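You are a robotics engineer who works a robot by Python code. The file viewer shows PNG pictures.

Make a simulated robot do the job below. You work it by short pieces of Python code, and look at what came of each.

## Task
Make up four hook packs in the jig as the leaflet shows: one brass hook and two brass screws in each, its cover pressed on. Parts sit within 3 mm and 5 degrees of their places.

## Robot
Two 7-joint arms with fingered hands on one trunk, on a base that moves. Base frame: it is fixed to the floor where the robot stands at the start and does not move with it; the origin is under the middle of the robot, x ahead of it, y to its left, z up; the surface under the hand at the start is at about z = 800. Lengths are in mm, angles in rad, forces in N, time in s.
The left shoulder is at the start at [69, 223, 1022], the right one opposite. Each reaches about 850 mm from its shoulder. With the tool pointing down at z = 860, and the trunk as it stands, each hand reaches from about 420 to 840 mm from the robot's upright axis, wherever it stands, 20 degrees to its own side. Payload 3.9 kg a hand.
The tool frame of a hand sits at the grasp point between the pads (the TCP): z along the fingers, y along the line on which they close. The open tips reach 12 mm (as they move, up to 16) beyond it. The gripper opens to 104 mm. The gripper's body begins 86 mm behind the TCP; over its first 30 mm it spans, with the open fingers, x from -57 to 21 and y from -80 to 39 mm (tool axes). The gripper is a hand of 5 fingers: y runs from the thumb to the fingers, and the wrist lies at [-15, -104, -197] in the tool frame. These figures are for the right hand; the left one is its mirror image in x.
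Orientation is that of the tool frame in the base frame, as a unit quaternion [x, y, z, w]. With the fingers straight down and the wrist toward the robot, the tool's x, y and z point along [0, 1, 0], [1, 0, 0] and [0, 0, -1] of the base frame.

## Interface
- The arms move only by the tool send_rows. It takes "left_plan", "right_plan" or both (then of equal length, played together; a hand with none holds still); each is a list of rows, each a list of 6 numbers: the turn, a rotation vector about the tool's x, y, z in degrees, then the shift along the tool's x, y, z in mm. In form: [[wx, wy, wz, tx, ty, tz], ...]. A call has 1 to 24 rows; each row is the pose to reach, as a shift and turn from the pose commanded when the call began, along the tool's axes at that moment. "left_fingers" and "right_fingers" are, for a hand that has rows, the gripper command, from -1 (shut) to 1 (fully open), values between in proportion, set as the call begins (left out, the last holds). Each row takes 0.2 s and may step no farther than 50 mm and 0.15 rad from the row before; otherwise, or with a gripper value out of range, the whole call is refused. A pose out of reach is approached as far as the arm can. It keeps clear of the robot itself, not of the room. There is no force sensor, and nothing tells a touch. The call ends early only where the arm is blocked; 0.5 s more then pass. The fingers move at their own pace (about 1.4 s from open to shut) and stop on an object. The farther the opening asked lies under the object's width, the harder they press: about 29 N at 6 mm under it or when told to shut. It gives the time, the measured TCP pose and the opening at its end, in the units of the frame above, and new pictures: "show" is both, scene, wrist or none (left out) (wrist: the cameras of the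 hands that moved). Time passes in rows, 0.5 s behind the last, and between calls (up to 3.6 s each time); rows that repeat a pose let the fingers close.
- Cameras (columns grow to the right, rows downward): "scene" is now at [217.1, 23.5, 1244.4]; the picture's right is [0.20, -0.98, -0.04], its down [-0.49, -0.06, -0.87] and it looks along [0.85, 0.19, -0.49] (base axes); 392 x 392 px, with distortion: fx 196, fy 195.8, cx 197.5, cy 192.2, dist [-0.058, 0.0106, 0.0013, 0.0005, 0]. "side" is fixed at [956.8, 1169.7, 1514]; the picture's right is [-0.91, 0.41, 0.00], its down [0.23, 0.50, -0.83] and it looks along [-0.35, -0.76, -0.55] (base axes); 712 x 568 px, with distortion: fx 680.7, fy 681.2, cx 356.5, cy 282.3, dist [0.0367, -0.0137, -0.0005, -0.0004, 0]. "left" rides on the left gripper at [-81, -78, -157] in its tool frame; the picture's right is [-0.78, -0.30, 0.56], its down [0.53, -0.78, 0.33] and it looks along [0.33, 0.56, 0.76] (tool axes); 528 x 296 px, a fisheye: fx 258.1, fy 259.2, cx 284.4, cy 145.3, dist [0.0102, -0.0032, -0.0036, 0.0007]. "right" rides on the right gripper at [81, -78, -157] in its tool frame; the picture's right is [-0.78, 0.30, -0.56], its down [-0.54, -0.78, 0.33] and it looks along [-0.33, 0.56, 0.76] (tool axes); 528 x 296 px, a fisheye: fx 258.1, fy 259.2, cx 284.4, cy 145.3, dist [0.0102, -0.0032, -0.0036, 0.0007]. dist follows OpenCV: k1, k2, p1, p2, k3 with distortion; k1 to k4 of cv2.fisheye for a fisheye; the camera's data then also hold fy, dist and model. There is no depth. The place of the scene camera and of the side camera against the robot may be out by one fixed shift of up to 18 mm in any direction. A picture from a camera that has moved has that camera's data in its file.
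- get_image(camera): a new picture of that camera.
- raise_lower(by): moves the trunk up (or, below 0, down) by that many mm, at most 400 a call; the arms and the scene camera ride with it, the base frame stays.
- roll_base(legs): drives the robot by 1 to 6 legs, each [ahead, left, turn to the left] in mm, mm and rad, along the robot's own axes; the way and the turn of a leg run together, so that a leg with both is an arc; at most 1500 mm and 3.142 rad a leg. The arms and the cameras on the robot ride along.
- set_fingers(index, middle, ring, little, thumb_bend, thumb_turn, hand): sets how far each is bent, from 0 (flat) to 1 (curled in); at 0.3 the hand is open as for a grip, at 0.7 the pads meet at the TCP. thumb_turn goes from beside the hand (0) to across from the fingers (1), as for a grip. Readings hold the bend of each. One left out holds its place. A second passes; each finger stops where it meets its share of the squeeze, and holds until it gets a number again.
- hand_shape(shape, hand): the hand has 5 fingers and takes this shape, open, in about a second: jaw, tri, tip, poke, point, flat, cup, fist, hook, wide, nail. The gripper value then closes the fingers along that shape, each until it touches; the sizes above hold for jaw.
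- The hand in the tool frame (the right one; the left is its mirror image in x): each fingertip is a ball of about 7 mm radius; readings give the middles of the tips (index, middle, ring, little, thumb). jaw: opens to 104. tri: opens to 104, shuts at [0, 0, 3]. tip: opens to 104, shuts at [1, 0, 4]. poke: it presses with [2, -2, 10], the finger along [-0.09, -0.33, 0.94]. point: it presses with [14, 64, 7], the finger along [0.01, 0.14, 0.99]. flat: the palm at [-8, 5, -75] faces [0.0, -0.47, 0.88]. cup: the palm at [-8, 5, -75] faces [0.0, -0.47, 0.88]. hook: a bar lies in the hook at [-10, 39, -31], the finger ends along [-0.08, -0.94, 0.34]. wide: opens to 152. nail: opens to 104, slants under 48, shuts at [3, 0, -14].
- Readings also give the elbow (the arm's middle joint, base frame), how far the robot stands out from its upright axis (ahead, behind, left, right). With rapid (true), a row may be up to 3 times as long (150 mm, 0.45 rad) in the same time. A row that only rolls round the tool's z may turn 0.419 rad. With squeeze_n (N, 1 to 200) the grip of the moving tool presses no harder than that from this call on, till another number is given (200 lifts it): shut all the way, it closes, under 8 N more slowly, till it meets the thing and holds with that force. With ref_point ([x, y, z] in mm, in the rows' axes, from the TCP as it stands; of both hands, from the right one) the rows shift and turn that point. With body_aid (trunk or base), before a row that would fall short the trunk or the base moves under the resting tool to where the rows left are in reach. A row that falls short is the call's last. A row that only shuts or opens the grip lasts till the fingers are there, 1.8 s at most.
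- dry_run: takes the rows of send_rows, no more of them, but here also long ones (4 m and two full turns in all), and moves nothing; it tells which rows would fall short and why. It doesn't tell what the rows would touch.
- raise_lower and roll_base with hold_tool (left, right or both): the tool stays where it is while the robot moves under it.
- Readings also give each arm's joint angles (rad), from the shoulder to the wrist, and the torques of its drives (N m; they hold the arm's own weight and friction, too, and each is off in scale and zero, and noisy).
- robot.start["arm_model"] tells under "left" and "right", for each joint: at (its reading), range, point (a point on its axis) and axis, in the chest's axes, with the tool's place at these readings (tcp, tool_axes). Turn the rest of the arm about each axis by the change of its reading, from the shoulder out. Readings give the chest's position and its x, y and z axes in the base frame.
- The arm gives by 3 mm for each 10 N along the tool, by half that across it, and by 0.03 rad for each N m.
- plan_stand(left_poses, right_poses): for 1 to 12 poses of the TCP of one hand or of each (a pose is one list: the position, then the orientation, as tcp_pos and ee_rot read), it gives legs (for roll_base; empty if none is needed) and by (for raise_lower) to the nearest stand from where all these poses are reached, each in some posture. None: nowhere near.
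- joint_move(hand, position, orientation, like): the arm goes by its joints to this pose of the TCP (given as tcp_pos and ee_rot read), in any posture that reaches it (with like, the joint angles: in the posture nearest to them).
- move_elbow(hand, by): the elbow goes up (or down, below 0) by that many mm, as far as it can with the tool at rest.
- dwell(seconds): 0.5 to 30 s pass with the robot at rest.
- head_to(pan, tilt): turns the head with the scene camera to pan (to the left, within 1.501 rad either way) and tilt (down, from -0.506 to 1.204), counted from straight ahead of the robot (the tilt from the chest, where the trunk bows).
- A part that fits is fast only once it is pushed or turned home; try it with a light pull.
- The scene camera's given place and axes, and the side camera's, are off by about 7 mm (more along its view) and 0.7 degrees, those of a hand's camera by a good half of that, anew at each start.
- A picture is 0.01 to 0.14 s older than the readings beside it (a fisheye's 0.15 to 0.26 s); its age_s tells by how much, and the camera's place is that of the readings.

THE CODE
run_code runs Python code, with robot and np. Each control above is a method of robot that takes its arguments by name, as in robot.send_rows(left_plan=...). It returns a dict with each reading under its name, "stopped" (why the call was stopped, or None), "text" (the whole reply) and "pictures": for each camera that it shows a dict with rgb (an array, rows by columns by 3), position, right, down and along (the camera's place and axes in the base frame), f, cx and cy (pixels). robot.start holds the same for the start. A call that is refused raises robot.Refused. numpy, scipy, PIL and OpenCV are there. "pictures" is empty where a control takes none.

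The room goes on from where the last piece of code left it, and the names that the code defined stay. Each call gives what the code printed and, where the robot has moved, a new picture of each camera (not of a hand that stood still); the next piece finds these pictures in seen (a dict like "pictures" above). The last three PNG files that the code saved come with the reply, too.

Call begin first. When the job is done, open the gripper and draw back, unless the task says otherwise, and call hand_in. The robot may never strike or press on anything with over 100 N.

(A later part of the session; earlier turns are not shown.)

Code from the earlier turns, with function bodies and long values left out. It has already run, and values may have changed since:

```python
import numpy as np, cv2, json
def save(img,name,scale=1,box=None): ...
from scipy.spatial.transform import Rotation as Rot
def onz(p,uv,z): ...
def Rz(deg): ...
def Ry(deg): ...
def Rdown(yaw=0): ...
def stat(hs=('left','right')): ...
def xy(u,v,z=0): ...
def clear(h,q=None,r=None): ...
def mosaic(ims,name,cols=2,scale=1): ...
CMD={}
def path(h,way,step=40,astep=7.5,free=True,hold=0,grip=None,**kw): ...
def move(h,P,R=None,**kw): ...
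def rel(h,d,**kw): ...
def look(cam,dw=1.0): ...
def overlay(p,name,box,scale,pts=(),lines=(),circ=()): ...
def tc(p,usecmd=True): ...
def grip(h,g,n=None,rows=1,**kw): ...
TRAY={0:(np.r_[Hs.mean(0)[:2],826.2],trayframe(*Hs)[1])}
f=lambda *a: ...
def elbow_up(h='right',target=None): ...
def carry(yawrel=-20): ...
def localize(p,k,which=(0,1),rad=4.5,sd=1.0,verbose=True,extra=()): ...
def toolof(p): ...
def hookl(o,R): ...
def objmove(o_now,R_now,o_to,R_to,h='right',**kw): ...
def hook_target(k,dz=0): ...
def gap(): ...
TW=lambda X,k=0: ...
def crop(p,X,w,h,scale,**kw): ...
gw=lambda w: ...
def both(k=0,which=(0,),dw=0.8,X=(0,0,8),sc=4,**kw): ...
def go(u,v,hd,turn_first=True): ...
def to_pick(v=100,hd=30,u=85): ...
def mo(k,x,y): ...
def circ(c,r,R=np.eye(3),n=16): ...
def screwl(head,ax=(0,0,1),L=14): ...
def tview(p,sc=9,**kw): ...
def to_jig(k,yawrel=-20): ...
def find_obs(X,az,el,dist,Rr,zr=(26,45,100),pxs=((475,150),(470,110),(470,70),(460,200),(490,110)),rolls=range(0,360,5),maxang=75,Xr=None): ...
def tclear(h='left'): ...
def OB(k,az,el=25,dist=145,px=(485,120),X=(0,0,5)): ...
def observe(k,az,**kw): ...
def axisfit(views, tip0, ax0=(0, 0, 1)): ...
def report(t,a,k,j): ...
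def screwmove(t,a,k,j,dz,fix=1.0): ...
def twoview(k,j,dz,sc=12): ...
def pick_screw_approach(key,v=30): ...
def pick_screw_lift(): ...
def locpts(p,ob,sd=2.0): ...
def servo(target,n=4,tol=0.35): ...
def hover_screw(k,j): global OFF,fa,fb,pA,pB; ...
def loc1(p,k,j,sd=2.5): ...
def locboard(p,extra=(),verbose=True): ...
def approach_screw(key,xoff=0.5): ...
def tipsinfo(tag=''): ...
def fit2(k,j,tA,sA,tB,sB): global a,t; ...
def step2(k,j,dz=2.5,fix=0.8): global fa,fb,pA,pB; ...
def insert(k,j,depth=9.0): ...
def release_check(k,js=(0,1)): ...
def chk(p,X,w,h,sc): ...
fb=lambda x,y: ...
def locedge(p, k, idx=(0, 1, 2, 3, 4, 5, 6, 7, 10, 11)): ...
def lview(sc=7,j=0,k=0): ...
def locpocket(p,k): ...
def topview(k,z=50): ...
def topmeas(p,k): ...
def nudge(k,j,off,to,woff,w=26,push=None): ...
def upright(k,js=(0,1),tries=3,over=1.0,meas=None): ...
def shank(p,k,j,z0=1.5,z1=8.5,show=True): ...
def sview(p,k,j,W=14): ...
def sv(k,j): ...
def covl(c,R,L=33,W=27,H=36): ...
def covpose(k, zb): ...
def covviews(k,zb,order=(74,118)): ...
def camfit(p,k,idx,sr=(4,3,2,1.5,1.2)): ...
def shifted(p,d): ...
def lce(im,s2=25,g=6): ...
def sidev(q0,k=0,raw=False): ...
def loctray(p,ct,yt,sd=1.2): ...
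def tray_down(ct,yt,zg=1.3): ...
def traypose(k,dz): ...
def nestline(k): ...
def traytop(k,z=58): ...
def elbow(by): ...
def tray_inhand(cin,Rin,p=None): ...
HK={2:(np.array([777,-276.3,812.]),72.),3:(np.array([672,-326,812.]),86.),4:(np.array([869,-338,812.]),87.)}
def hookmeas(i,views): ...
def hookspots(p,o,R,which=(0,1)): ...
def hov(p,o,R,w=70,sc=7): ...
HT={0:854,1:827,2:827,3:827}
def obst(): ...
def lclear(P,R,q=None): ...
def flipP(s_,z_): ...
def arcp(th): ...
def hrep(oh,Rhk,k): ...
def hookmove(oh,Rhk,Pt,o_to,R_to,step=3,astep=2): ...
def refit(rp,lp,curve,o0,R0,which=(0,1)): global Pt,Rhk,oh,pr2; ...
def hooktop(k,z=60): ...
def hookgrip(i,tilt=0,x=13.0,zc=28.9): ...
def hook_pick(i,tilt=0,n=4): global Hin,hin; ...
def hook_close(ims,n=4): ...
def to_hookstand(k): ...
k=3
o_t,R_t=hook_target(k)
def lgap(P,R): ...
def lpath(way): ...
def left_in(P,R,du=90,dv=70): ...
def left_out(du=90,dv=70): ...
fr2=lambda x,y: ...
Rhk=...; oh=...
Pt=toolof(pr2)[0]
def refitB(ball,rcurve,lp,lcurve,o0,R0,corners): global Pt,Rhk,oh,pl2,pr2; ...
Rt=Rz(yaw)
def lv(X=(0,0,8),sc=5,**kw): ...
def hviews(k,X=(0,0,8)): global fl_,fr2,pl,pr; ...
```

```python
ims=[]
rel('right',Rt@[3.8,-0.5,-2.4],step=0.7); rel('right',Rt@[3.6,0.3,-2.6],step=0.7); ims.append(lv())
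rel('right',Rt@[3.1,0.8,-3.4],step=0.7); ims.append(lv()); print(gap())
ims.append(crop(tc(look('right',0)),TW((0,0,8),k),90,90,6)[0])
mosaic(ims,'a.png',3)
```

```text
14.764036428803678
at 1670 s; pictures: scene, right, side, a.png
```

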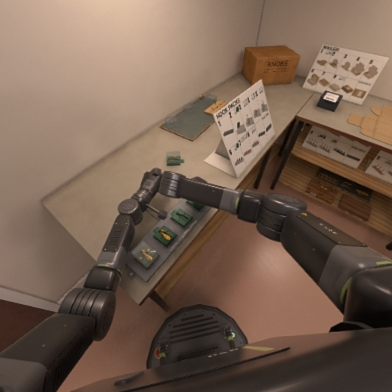

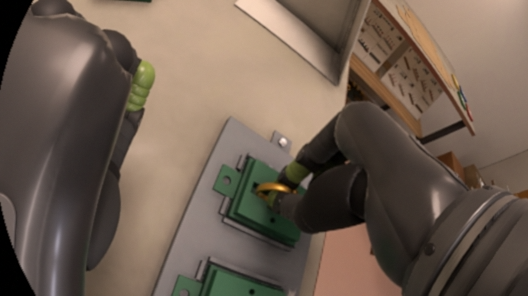

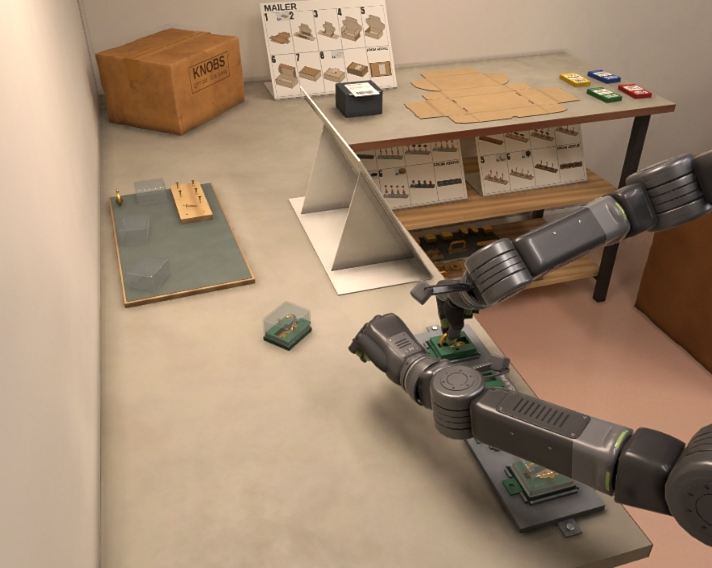

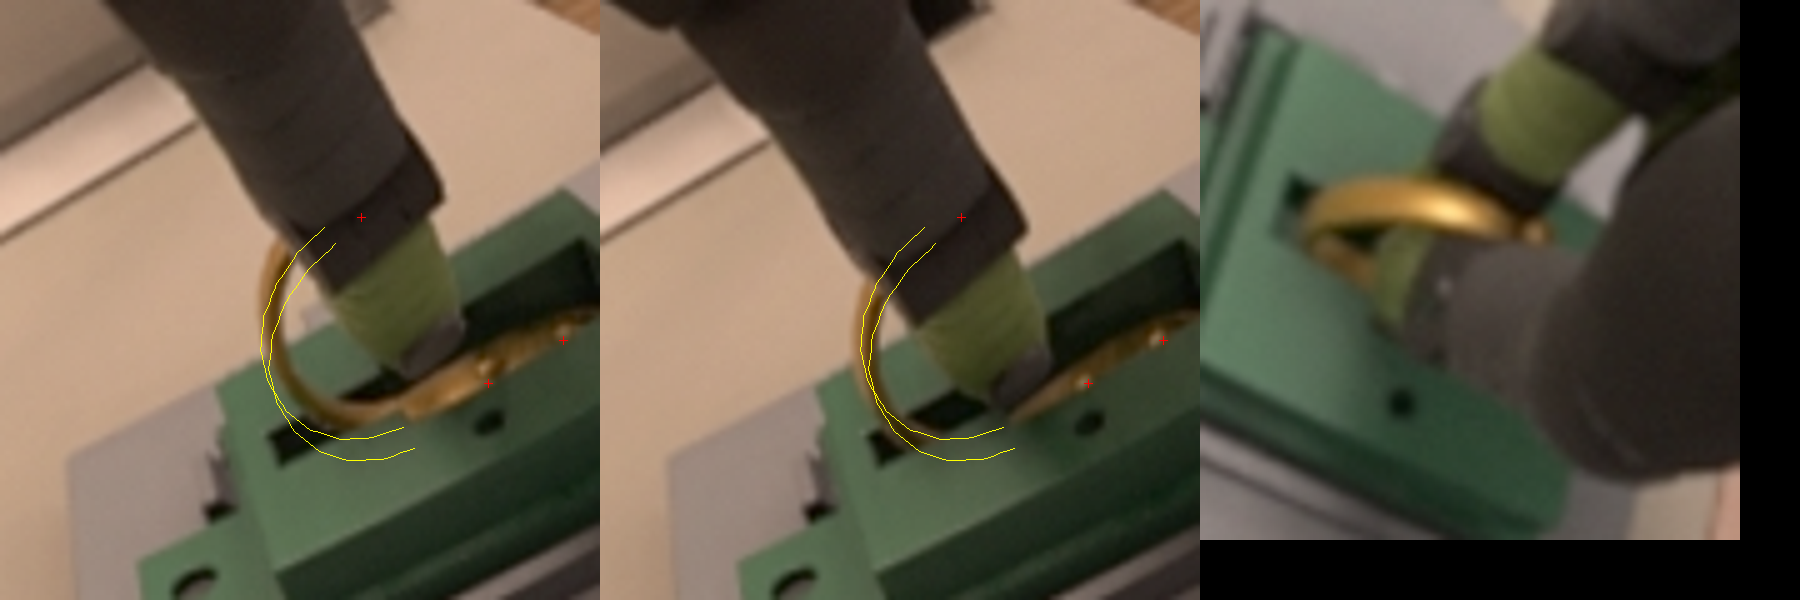

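```python
grip('right',gw(32),n=3); ims=[lv()]
rel('right',[0,0,55],step=6); ims.append(lv()); mosaic(ims,'a.png',2)
left_out(); HT[3]=854
q,im=hooktop(k); print(clear('right')); save(im,'b.png')
```

```text
path gap 48 lclear 45 table 49
gap 77 tclear 240 lclear 169
tray seen at [-0.56 -1.39  0.01] 0.08776583974034313
holes [[0.83, -0.01, 2.8], [-11.18, -0.76, 2.8]] yaw 3.553039164473961
[443. 163. 126.]
at 1682 s; pictures: scene, right, left, side, a.png, b.png
```

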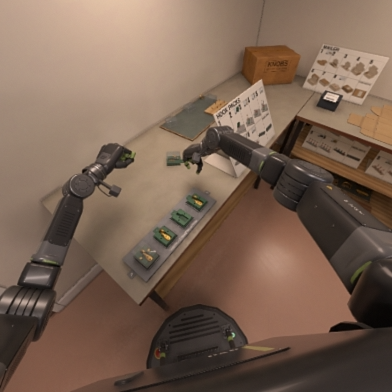

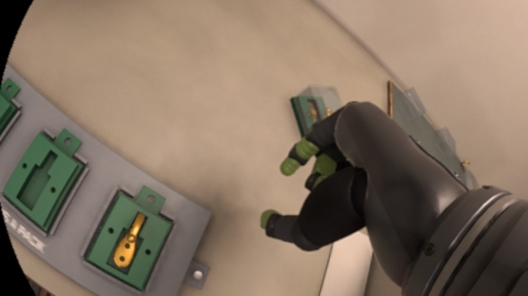

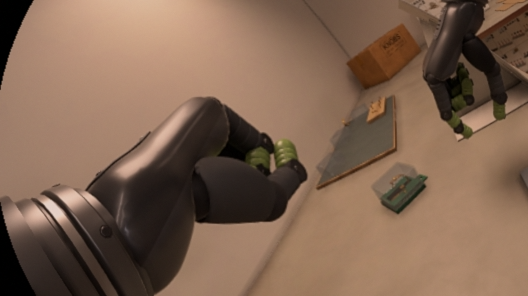

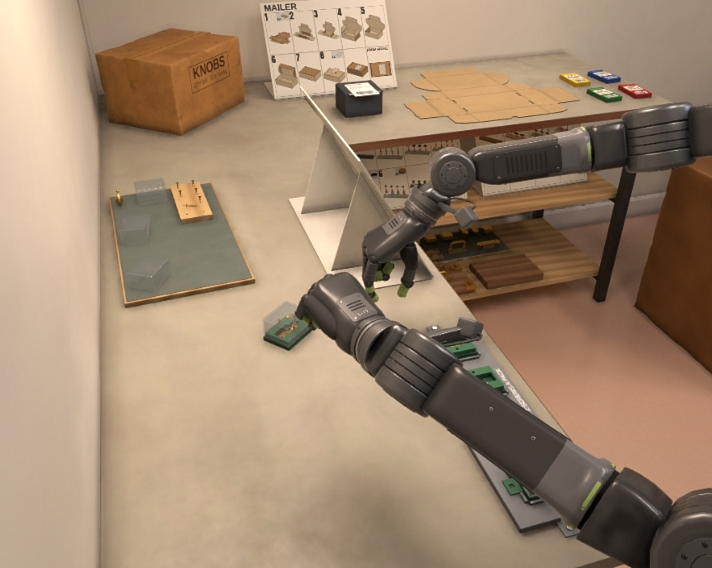

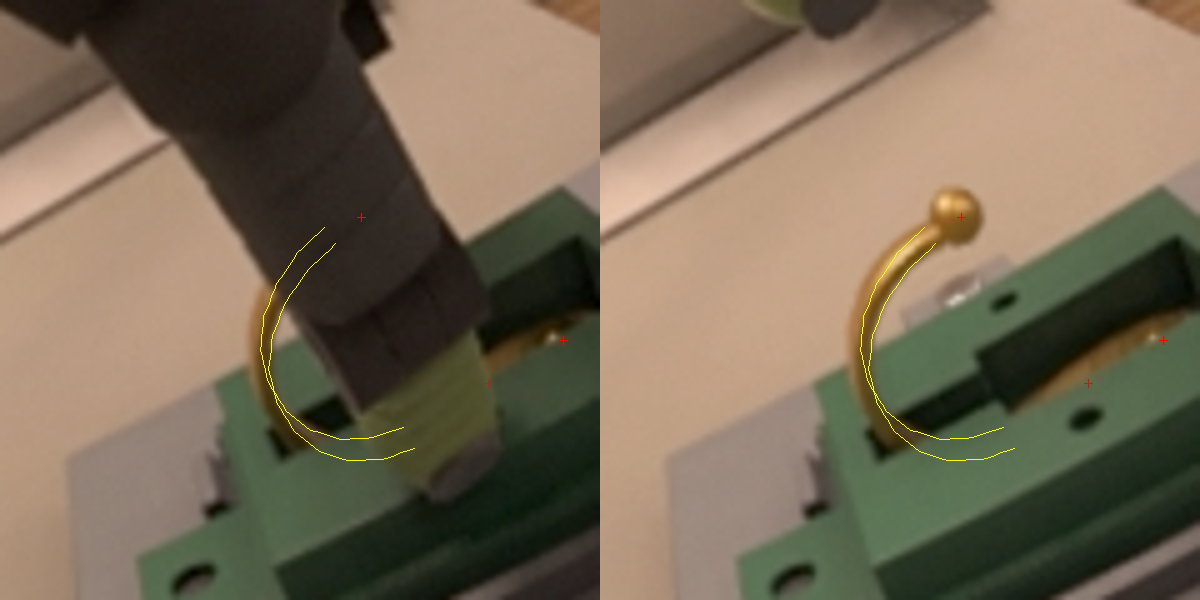

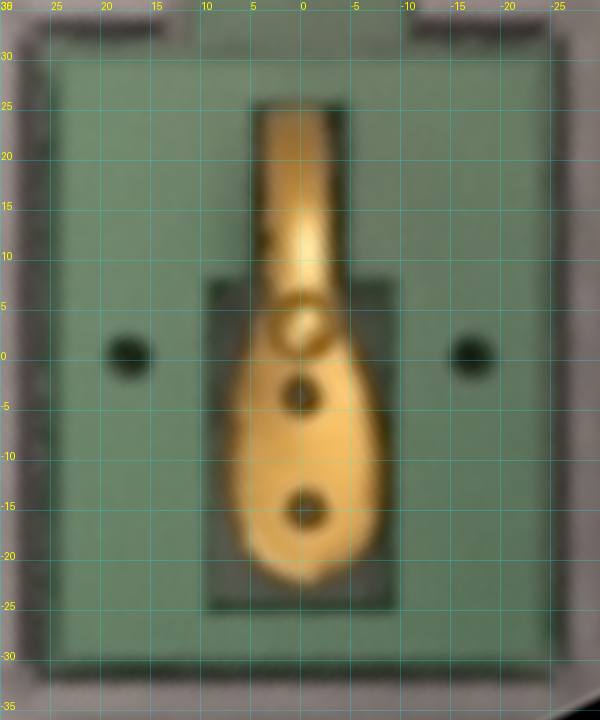

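```python
to_pick(-40)
grip('right',gw(15),n=4)
move('right',[780,-300,1060],Rdown(-5)); elbow_up(); print(clear('right'))
T,Rg=hookgrip(4,tilt=10); o,yw=HK[4]; print(T,Rg[:,2])
path('right',[(T+[-15,-25,90],Rg),(T+[-5,-25,35],None)],step=20); print(clear('right')); stat(('right',))
p=tc(look('right',0.8)); 
for X,q in hookspots(p,o,Rz(yw)): print(X,onz(p,q,814.8))
mosaic([hov(p,o,Rz(yw))[0],crop(p,o+[0,0,12],70,70,7)[0]],'a.png',2)
wl=[[xy(944,-260,800),xy(944,-260,1000)]]
sp=look('side',0); save(overlay(sp,None,(70,100,230,240),5,lines=wl),'b.png')
```

```text
[298. 274. 295.]
[ 869.37 -337.14  844.43] [ 0.17 -0.02 -0.98]
[221. 209. 303.]
right [ 864.1 -363.2  878.5] ypr [-5.37 -9.66  0.05] w 13.4 elb [447.2, -411.9, 1165.7] q [0.993, 0.92, -1.255, 0.778, 0.92, -0.485, 0.696]
base [81.5, -57.4, 0.41] chest [55.9, -66.0, 1275.1] pitch 0.2 trunk [-390.0, 1.0] t 1709.3
[0.  0.  2.8] [[ 868.22 -348.71  814.8 ]]
[-12.1   0.    2.8] [[ 867.13 -361.14  814.8 ]]
at 1710 s; pictures: scene, right, left, side, a.png, b.png
```

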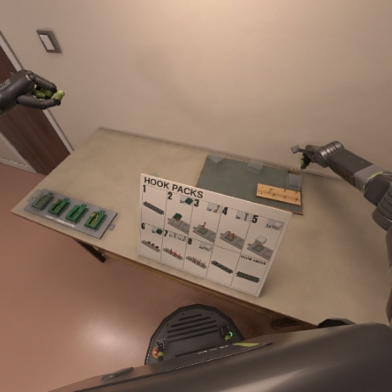

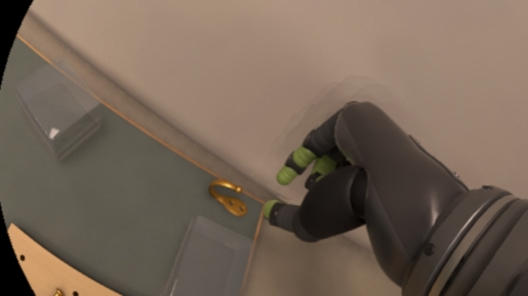

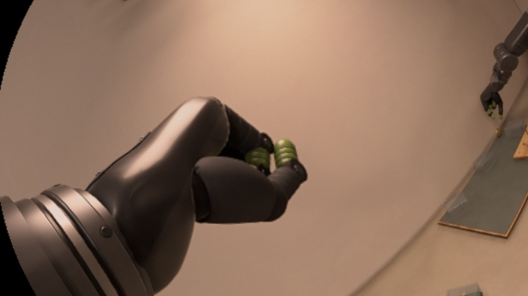

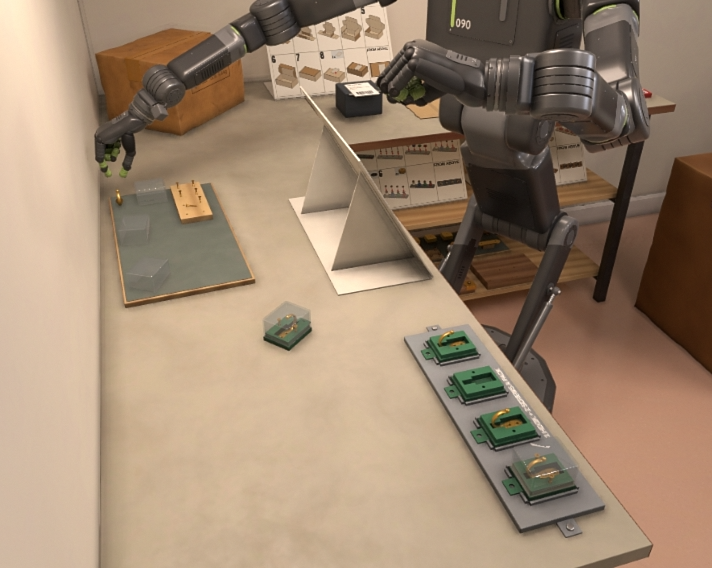

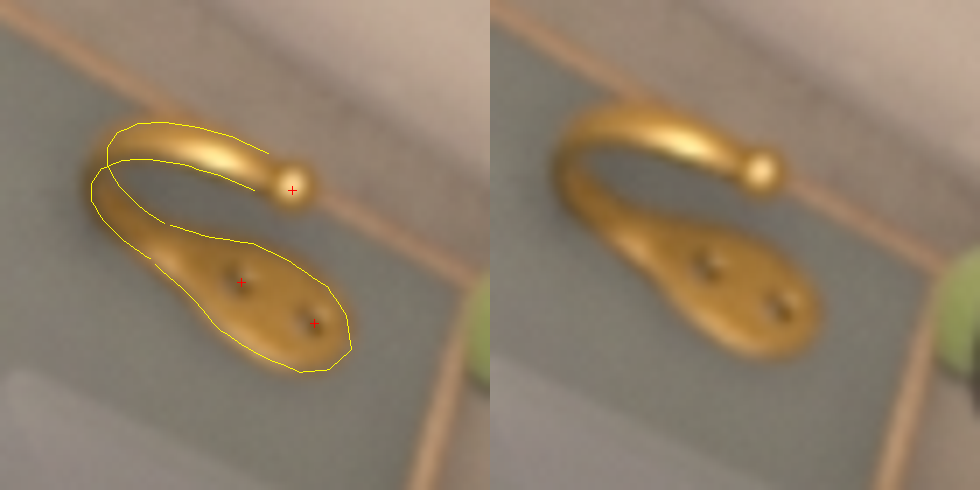

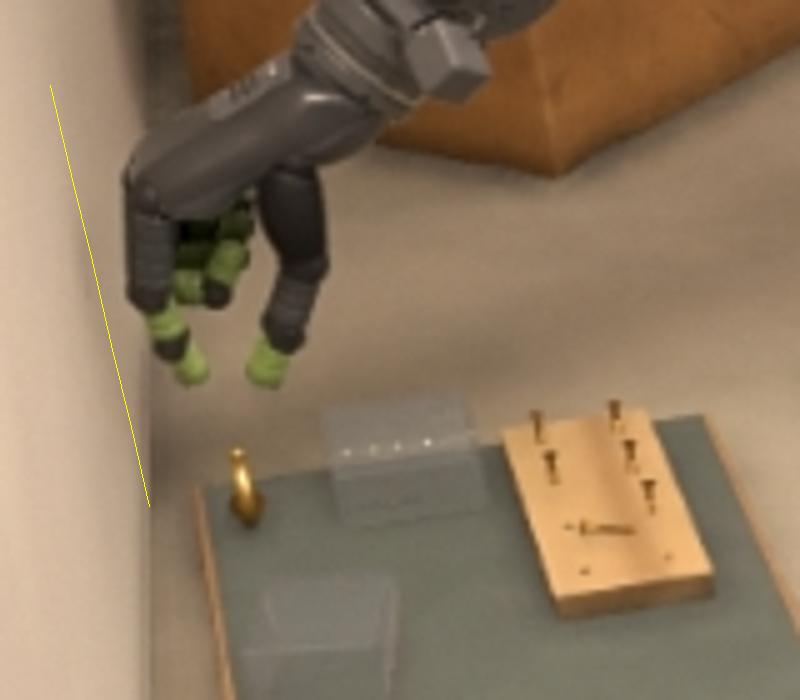

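```python
HK[4]=(np.array([868.4,-348.9,812.]),85.)
_hg=hookgrip
def hookgrip(i,tilt=0,x=13.5,zc=26.0): return _hg(i,tilt,x,zc)
ims=hook_pick(4,tilt=10); hook_close(ims,n=3)
```

```text
e [-0.13 -0.34  0.07] [197. 185. 295.]
err [-0.18  0.15  0.21]
 1715.7 w 0.3 idx [2.2 3.8 4.1] th [-0.1 -7.4  2.3] d 11.6
 1716.4 w 0.2 idx [2.4 3.5 4.5] th [ 0.4 -6.3  2.9] d 10.1
 1718.3 w 0.2 idx [2.4 3.5 4.5] th [ 0.4 -6.3  2.9] d 10.1
 1720.4 w 0.2 idx [2.4 3.5 4.5] th [ 0.4 -6.3  2.9] d 10.1
 1725.4 w 0.2 idx [2.4 3.5 4.5] th [ 0.4 -6.3  2.9] d 10.1
at 1725 s; pictures: scene, right, side, a.png
```

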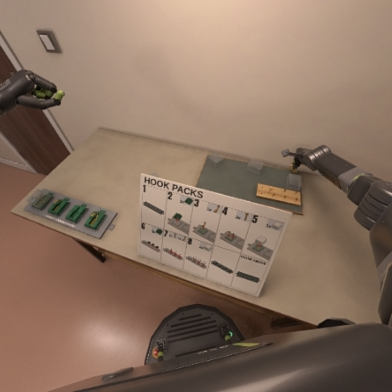

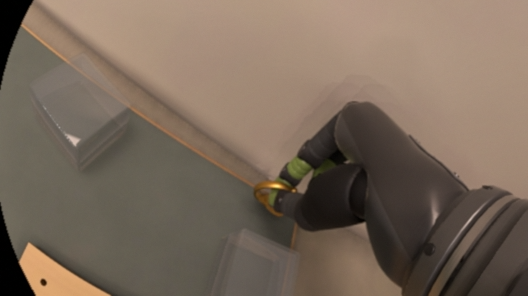

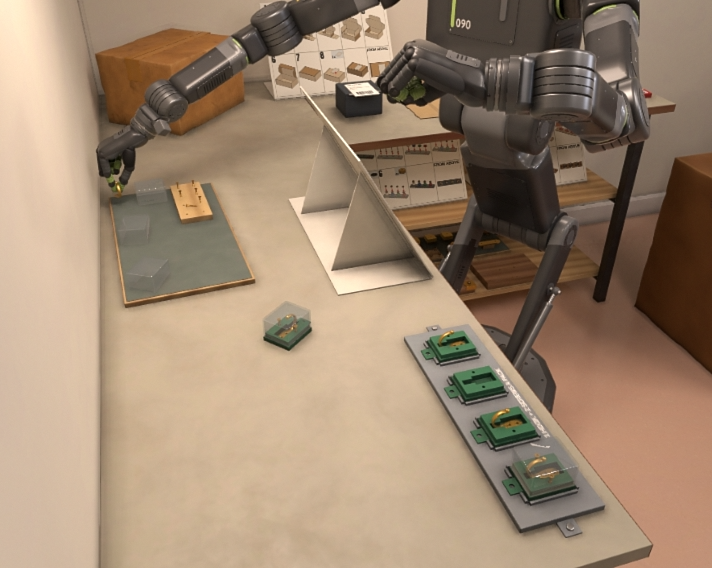

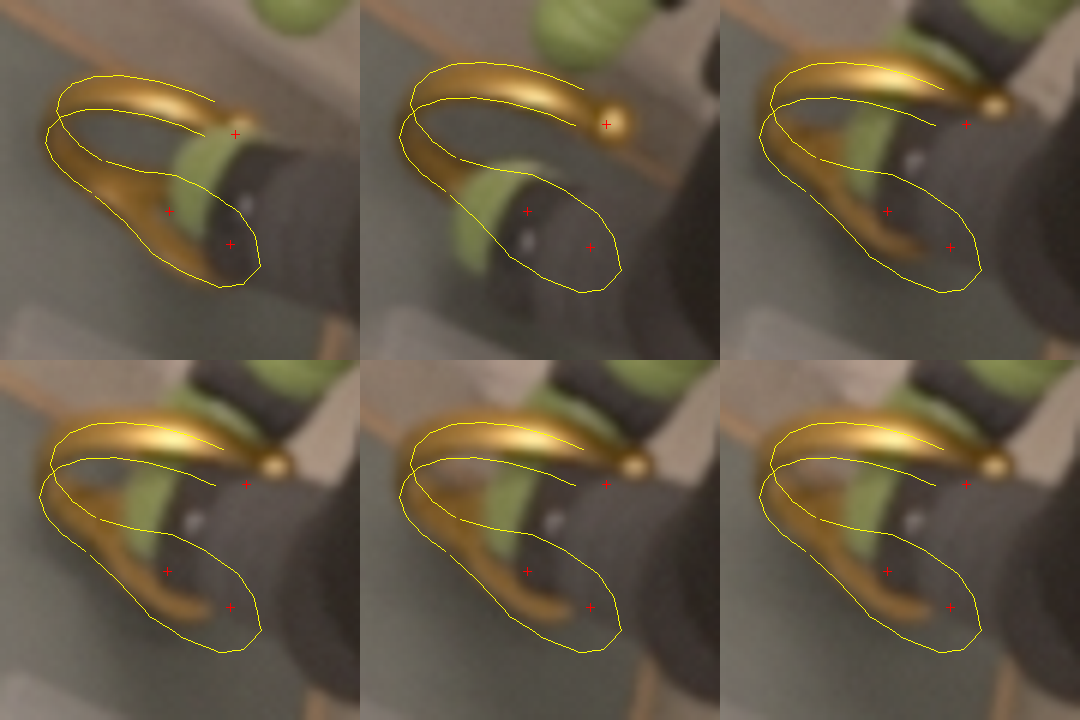

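```python
rel('right',[-4,0,45],step=8); rel('right',[-20,0,25],step=10)
ims=to_hookstand(2); tipsinfo(); mosaic(ims,'b.png',3)
k=2; c,yaw=TRAY[k]; Rh=Rdown(yaw-90)
o_t,R_t=hook_target(k)
Ph=c+Rz(yaw)@[-2,0,42]
path('right',[(Ph+[0,0,120],Rh),(Ph,None)],step=18,astep=4); stat(); tipsinfo()
for az,el,ds in ((82,26,170),(82,24,180),(86,26,175)):
    ob=find_obs(TW((0,0,12),k),az,el,ds,Rh,zr=(26,45,70)); print(round(ob[0]),ob[1],ob[3],ob[4],ob[5],lclear(ob[1],ob[2],ob[5]))
```

```text
1747.6 w 0.2 idx [2.4 3.5 4.5] th [ 0.4 -6.3  2.9] d 10.1
left [ 776.3  652.9 1231.1] ypr [-109.84  -50.85    2.31] w 0.0 elb [641.0, 1037.7, 1158.4] q [1.079, 0.506, -0.229, 0.988, 1.834, -1.216, -1.089]
right [461.8 524.  868.5] ypr [-96.88  -0.11   0.01] w 0.2 elb [156.8, 592.5, 1113.0] q [1.028, 0.225, -1.401, 1.271, 0.44, -1.656, 1.888]
base [177.6, 994.6, -0.842] chest [159.3, 1012.8, 1277.3] pitch 0.1 trunk [-391.0, 0.0] t 1751.5
 1751.5 w 0.2 idx [2.4 3.5 4.5] th [ 0.4 -6.3  2.9] d 10.1
28 [614.94 518.36 859.42] (490, 110) 285 [ 0.5  -0.08 -0.18  0.88  1.69 -0.36 -1.75] 38.84047404977434
32 [617.98 529.7  858.02] (490, 110) 285 [ 0.46 -0.08 -0.14  0.91  1.71 -0.39 -1.75] 37.26315417649394
29 [599.68 522.4  858.  ] (475, 150) 300 [ 0.46 -0.13 -0.07  0.88  1.77 -0.43 -1.78] 22.10224833247763
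at 1751 s; pictures: scene, right, left, side, b.png
```

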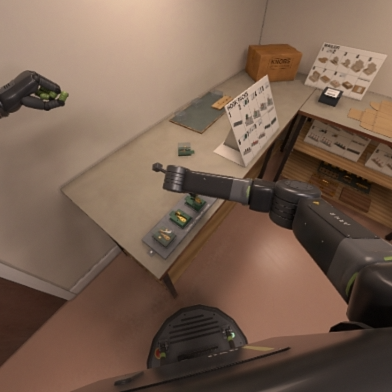

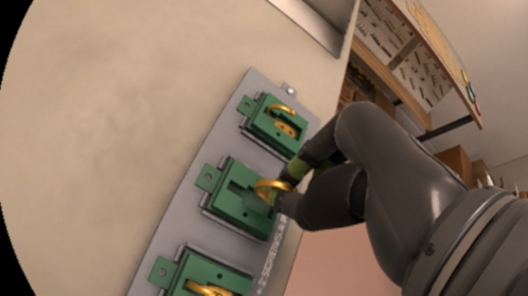

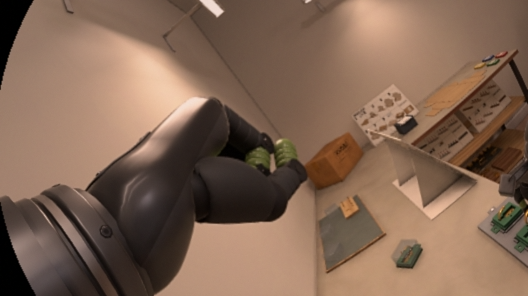

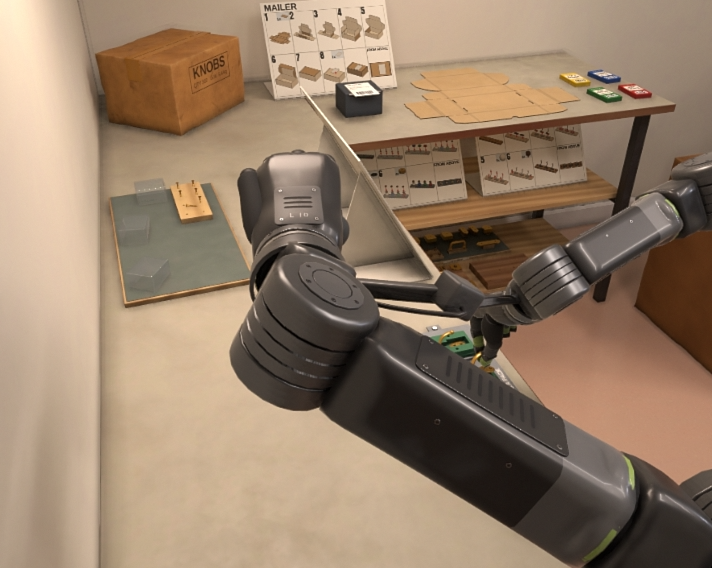

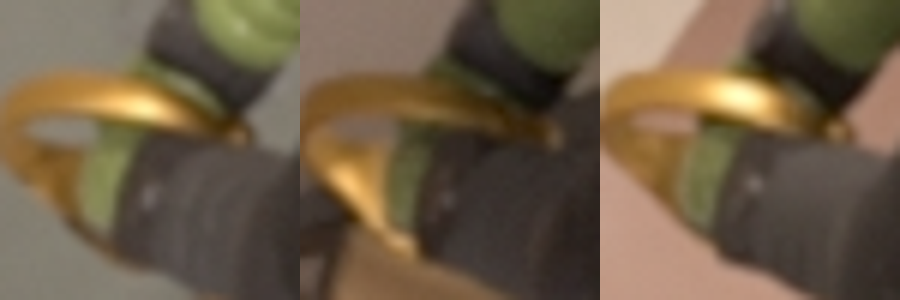

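```python
ob=find_obs(TW((0,0,12),k),82,24,180,Rh,zr=(26,45,70))
left_in(ob[1],ob[2])
pl=tc(look('left',0.9)); pr=tc(look('right',0))
A,fl_=crop(pl,TW((0,0,10),k),120,120,6); B,fr_=crop(pr,TW((0,0,10),k),90,90,8); fr2=lambda x,y:fr_(x-720,y)
mosaic([A,B],'a.png',2)
```

```text
path gap 59 lclear 37 table 41
gap 59 tclear 129 lclear 37
at 1756 s; pictures: scene, left, side, a.png
```

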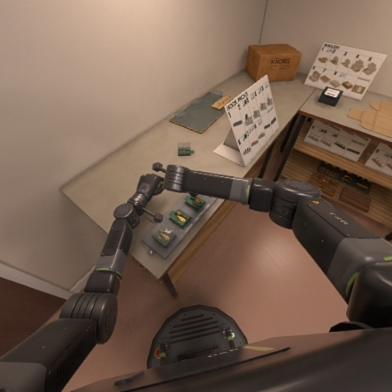

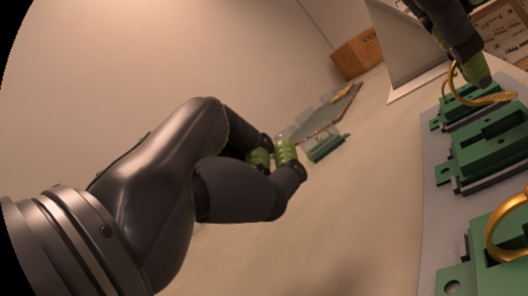

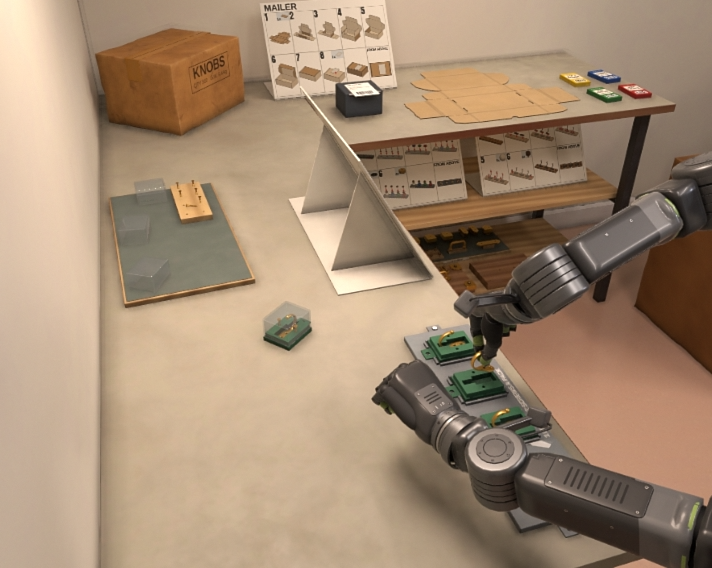

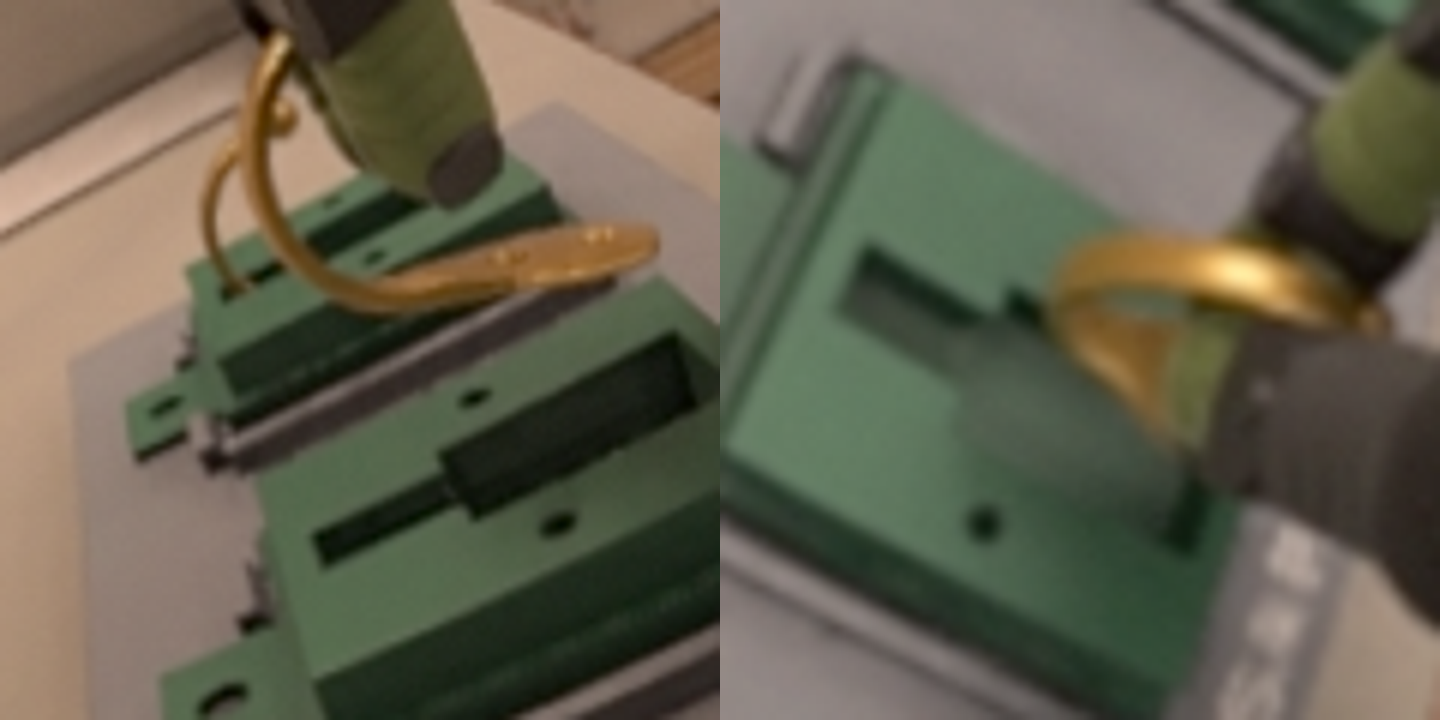

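```python
pl=localize(pl,k,which=(0,1),sd=1.5,extra=[(TW((26,-4.8,0),k),fl_(309,537)),(TW((26,4.8,0),k),fl_(323,570)),(TW((8,9.9,0),k),fl_(474,521)),(TW((-26,-9.9,0),k),fl_(676,330))]); pl2=pl
refitB((1360,325),((1310,292),(1240,268),(1170,257),(1105,262),(1085,340),(1125,392)),[(512,260),(600,239)],((275,50),(254,110),(258,180),(288,247),(335,290),(395,298)),CMD['right'][0]+Rz(yaw)@[0,0,-22],R_t@Ry(-18),((838,313),(866,243)))
```

```text
loc left 6 [-1.38  0.72  1.95] [ 0.14 -0.7  -0.07  0.21  0.19  0.68 -0.42 -0.47 -0.05  0.27  0.18 -0.11]
loc right 3 [-0.68 -2.99  0.2 ] [-0.32  0.22  0.35 -0.05 -0.01 -0.2 ]
fit [-3.73  1.92 -1.24  8.42 -0.68  7.55] sd [0.35 1.11 0.41 1.9  0.96 1.53] res [-0.9 -0.3 -0.8 -0.6  2.   0.6  2.2  0.   1.   0.5  1.5  1.2  0.1  0.2  0.   0.5  1.4  2.7]
hook-target [-1.93  2.32 27.91] rot xyz [  9.56 -17.61   6.16]
heel [-25.39   0.73  12.75] back [17.06  2.29 40.06] cbot [ 7.68  3.52 23.55] top [-4.2  -2.29 51.75] 
tcp [-2.4   0.49 46.46]
at 1756 s; pictures: a.png
```

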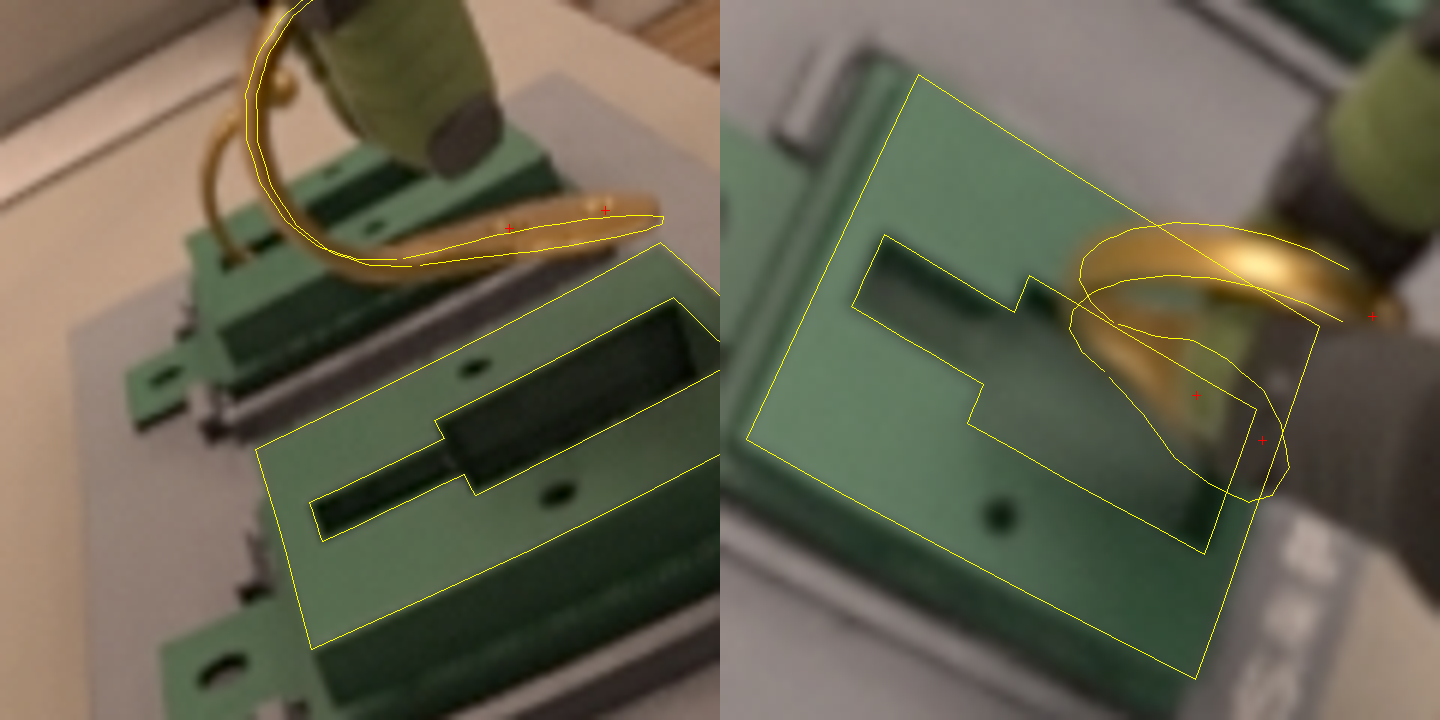

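```python
w_=Rot.from_matrix(R_t.T@Rhk).as_rotvec()
R_to=R_t@Rot.from_rotvec(w_*[0.45,1,0.2]).as_matrix(); heel=c+R_t@[-22.5,0.3,2.0]; o_to=heel-R_to@[-19.9,0,0]
hookmove(oh,Rhk,Pt,o_to,R_to,step=2,astep=1); print(gap()); tipsinfo()
hviews(k)
```

```text
37.74198108325555
 1757.5 w 0.2 idx [2.4 3.5 4.5] th [ 0.4 -6.3  2.9] d 10.1
at 1758 s; pictures: scene, right, side, a.png
```

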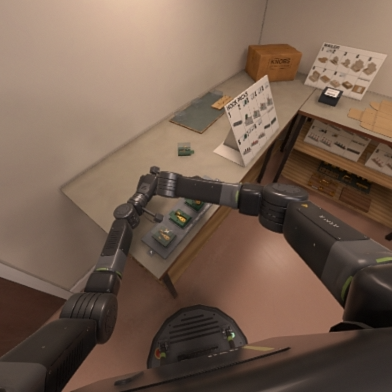

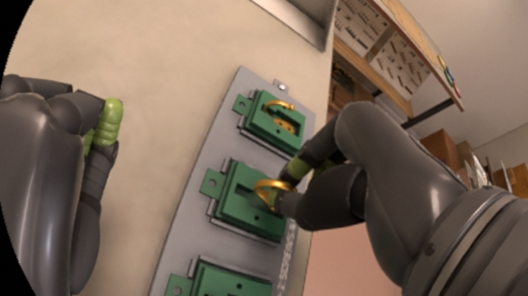

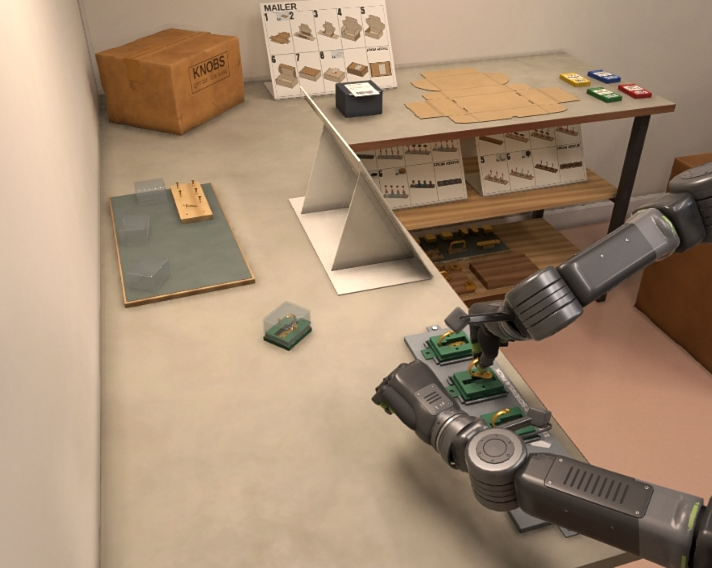

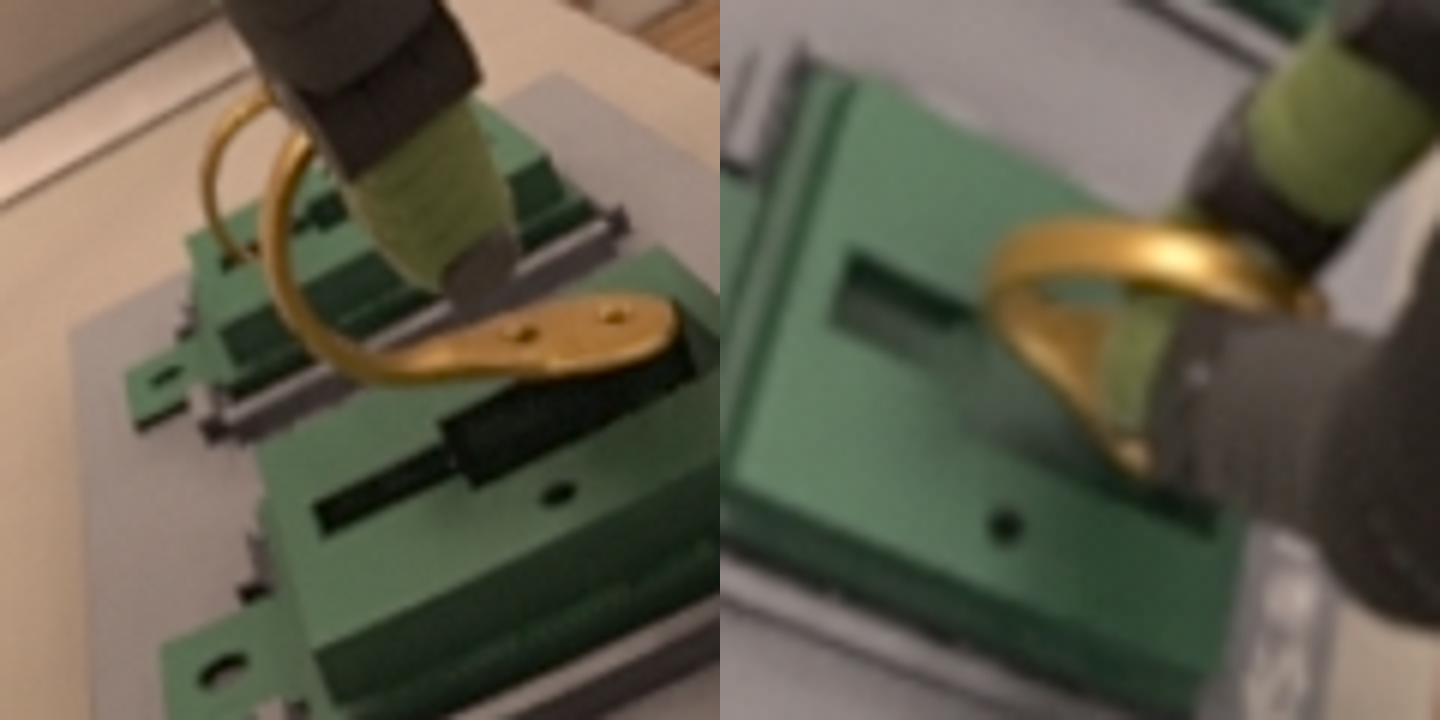

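```python
refitB((1295,308),((1245,277),(1180,252),(1110,243),(1045,248),(1025,330),(1070,385)),[(518,333),(611,317)],((292,150),(273,210),(282,275),(315,335),(362,368),(415,367)),o_to,R_to,((828,323),(851,248)))
```

```text
loc right 3 [-1.27 -1.96 -1.49] [ 0.04  0.34  0.17 -0.13 -0.21 -0.23]
fit [ 0.6   0.99 -0.37 -0.72 -0.21  1.3 ] sd [0.29 0.79 0.36 1.28 0.81 1.35] res [ 0.2 -0.2 -0.   0.3  1.   0.2  0.7  0.4  1.4  0.6  1.4  0.3  0.3  0.3  0.   0.4  0.6  3.9]
hook-target [ 1.54  1.55 16.66] rot xyz [  3.81 -17.85   2.64]
heel [-21.98   0.85   1.54] back [20.46  1.62 28.9 ] cbot [11.21  2.08 12.28] top [-1.09 -0.28 40.8 ] 
tcp [ 0.55  1.37 34.15]
at 1758 s; pictures: a.png
```

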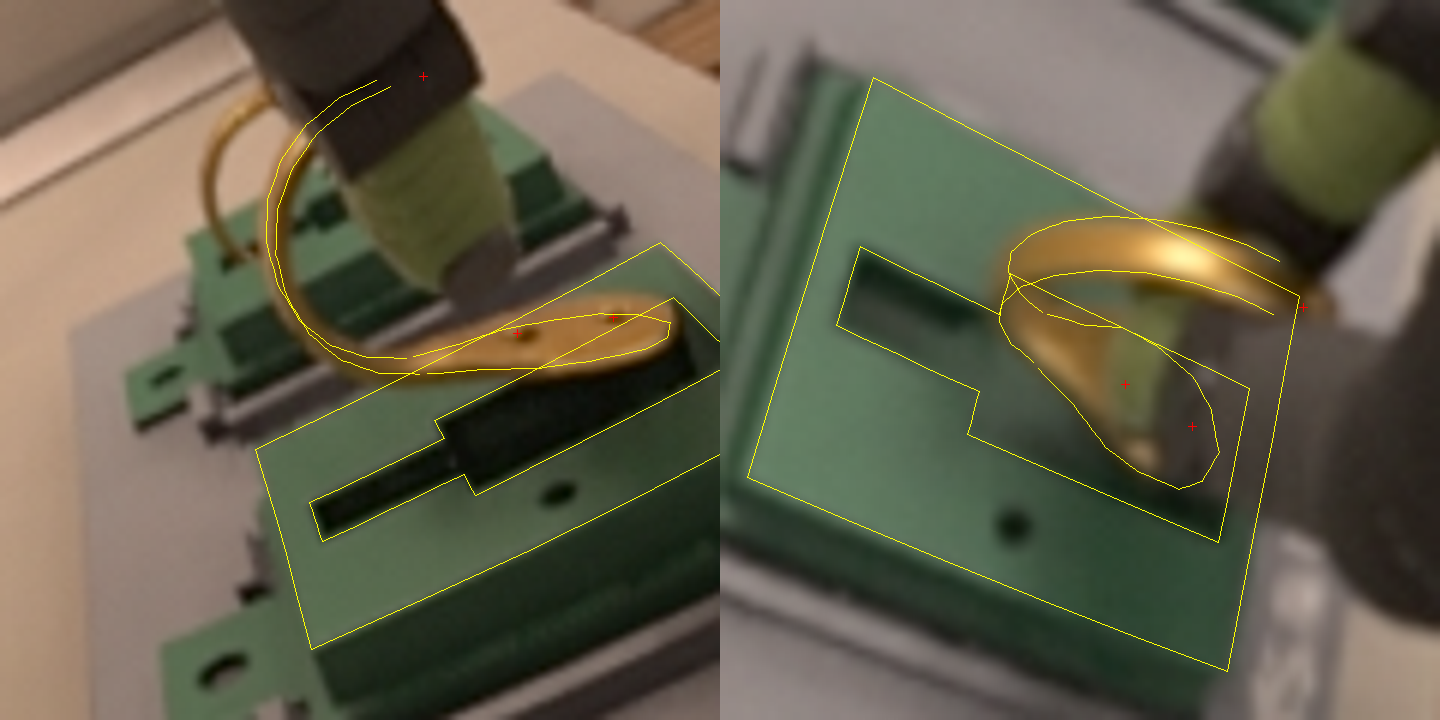

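```python
Rt=Rz(yaw)
rel('right',Rt@[-0.6,-1.5,0],step=0.6)
rel('right',Rt@[-0.4,0,-6],step=1.0)
rel('right',Rt@[-1.6,0,-5.3],step=0.8); print(gap())
hviews(k)
```

```text
29.74716169384125
at 1763 s; pictures: scene, right, side, a.png
```

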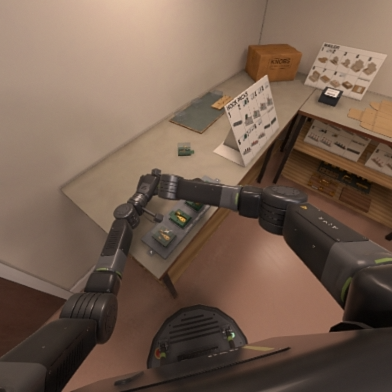

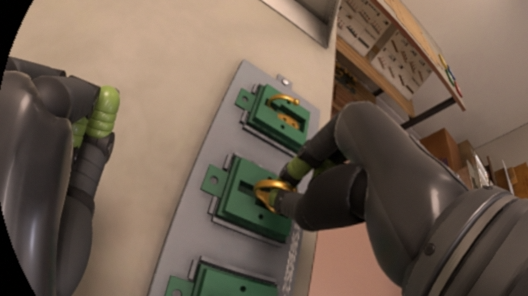

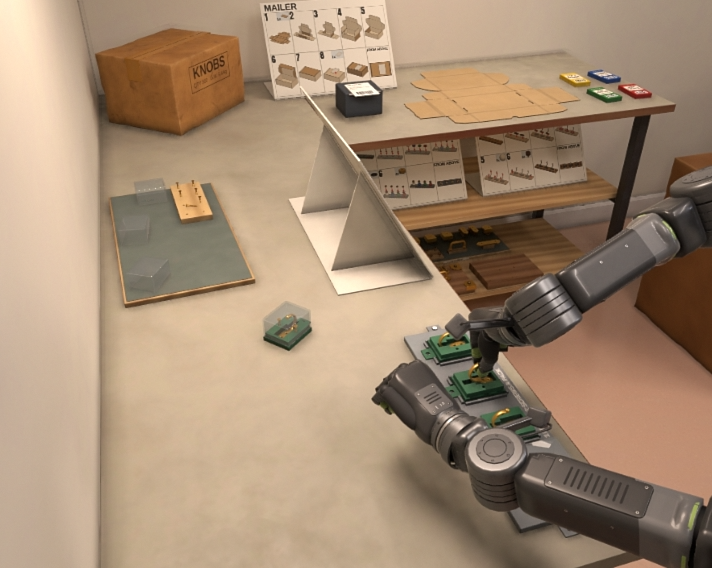

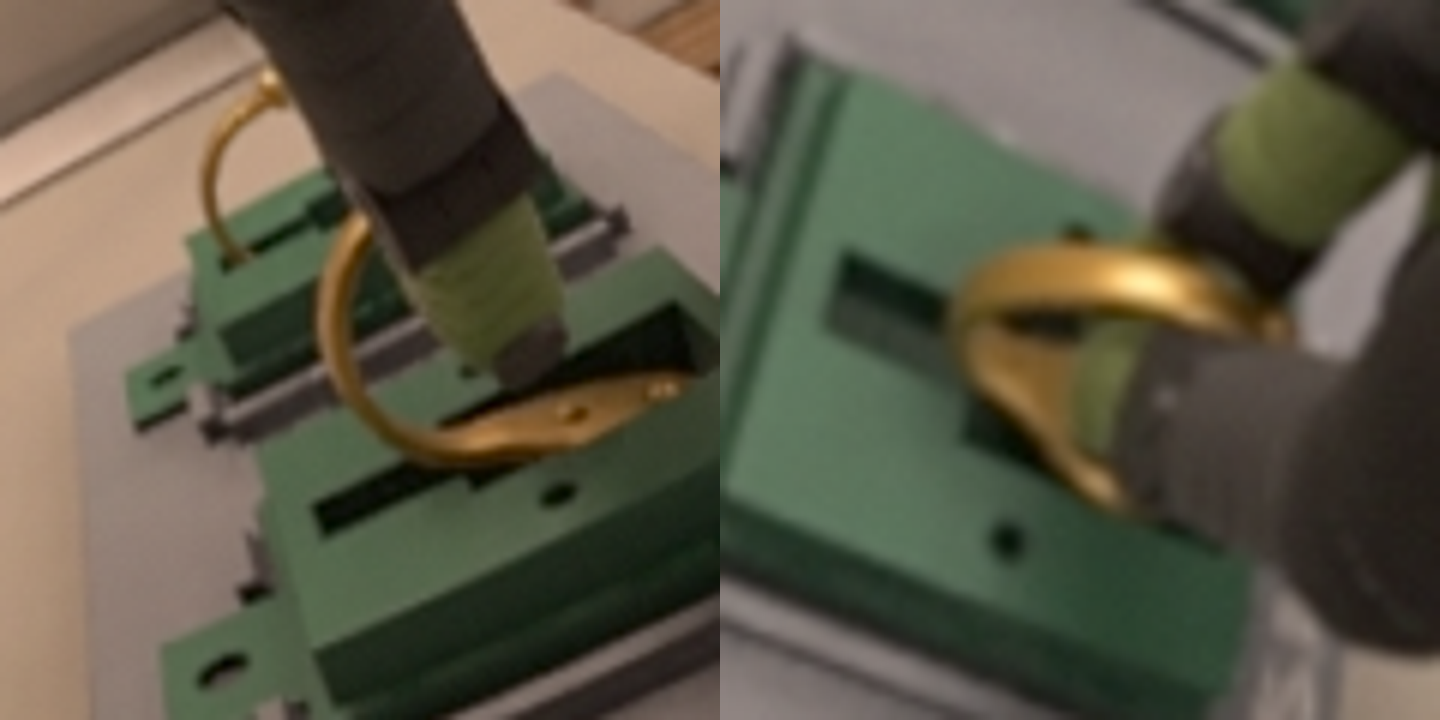

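```python
refitB((1264,333),((1213,302),(1148,277),(1078,267),(1012,272),(992,355),(1038,410)),[(569,412),(660,389)],((350,235),(330,295),(338,355),(370,415),(418,448),(470,447)),oh+Rt@[-2.6,-1.5,-11.3],Rhk,((822,326),(845,249)))
```

```text
loc right 3 [-1.04 -2.29 -1.33] [-0.02  0.46  0.22 -0.24 -0.2  -0.24]
fit [-0.12  1.21  0.16  2.27  2.   -1.4 ] sd [0.34 0.94 0.46 1.55 1.01 1.44] res [-0.6 -0.2  0.  -0.5  0.8  1.   0.8  0.1  1.2  0.5  1.6  0.9  0.3  0.1  0.   0.6  1.9  2.2]
hook-target [-1.31  1.24  5.52] rot xyz [  5.63 -15.69   0.86]
heel [-25.07   1.21  -8.86] back [18.41 -0.01 16.8 ] cbot [8.53 1.26 0.58] top [-2.71 -1.81 29.47] 
tcp [-1.59 -0.43 22.62]
at 1763 s; pictures: a.png
```

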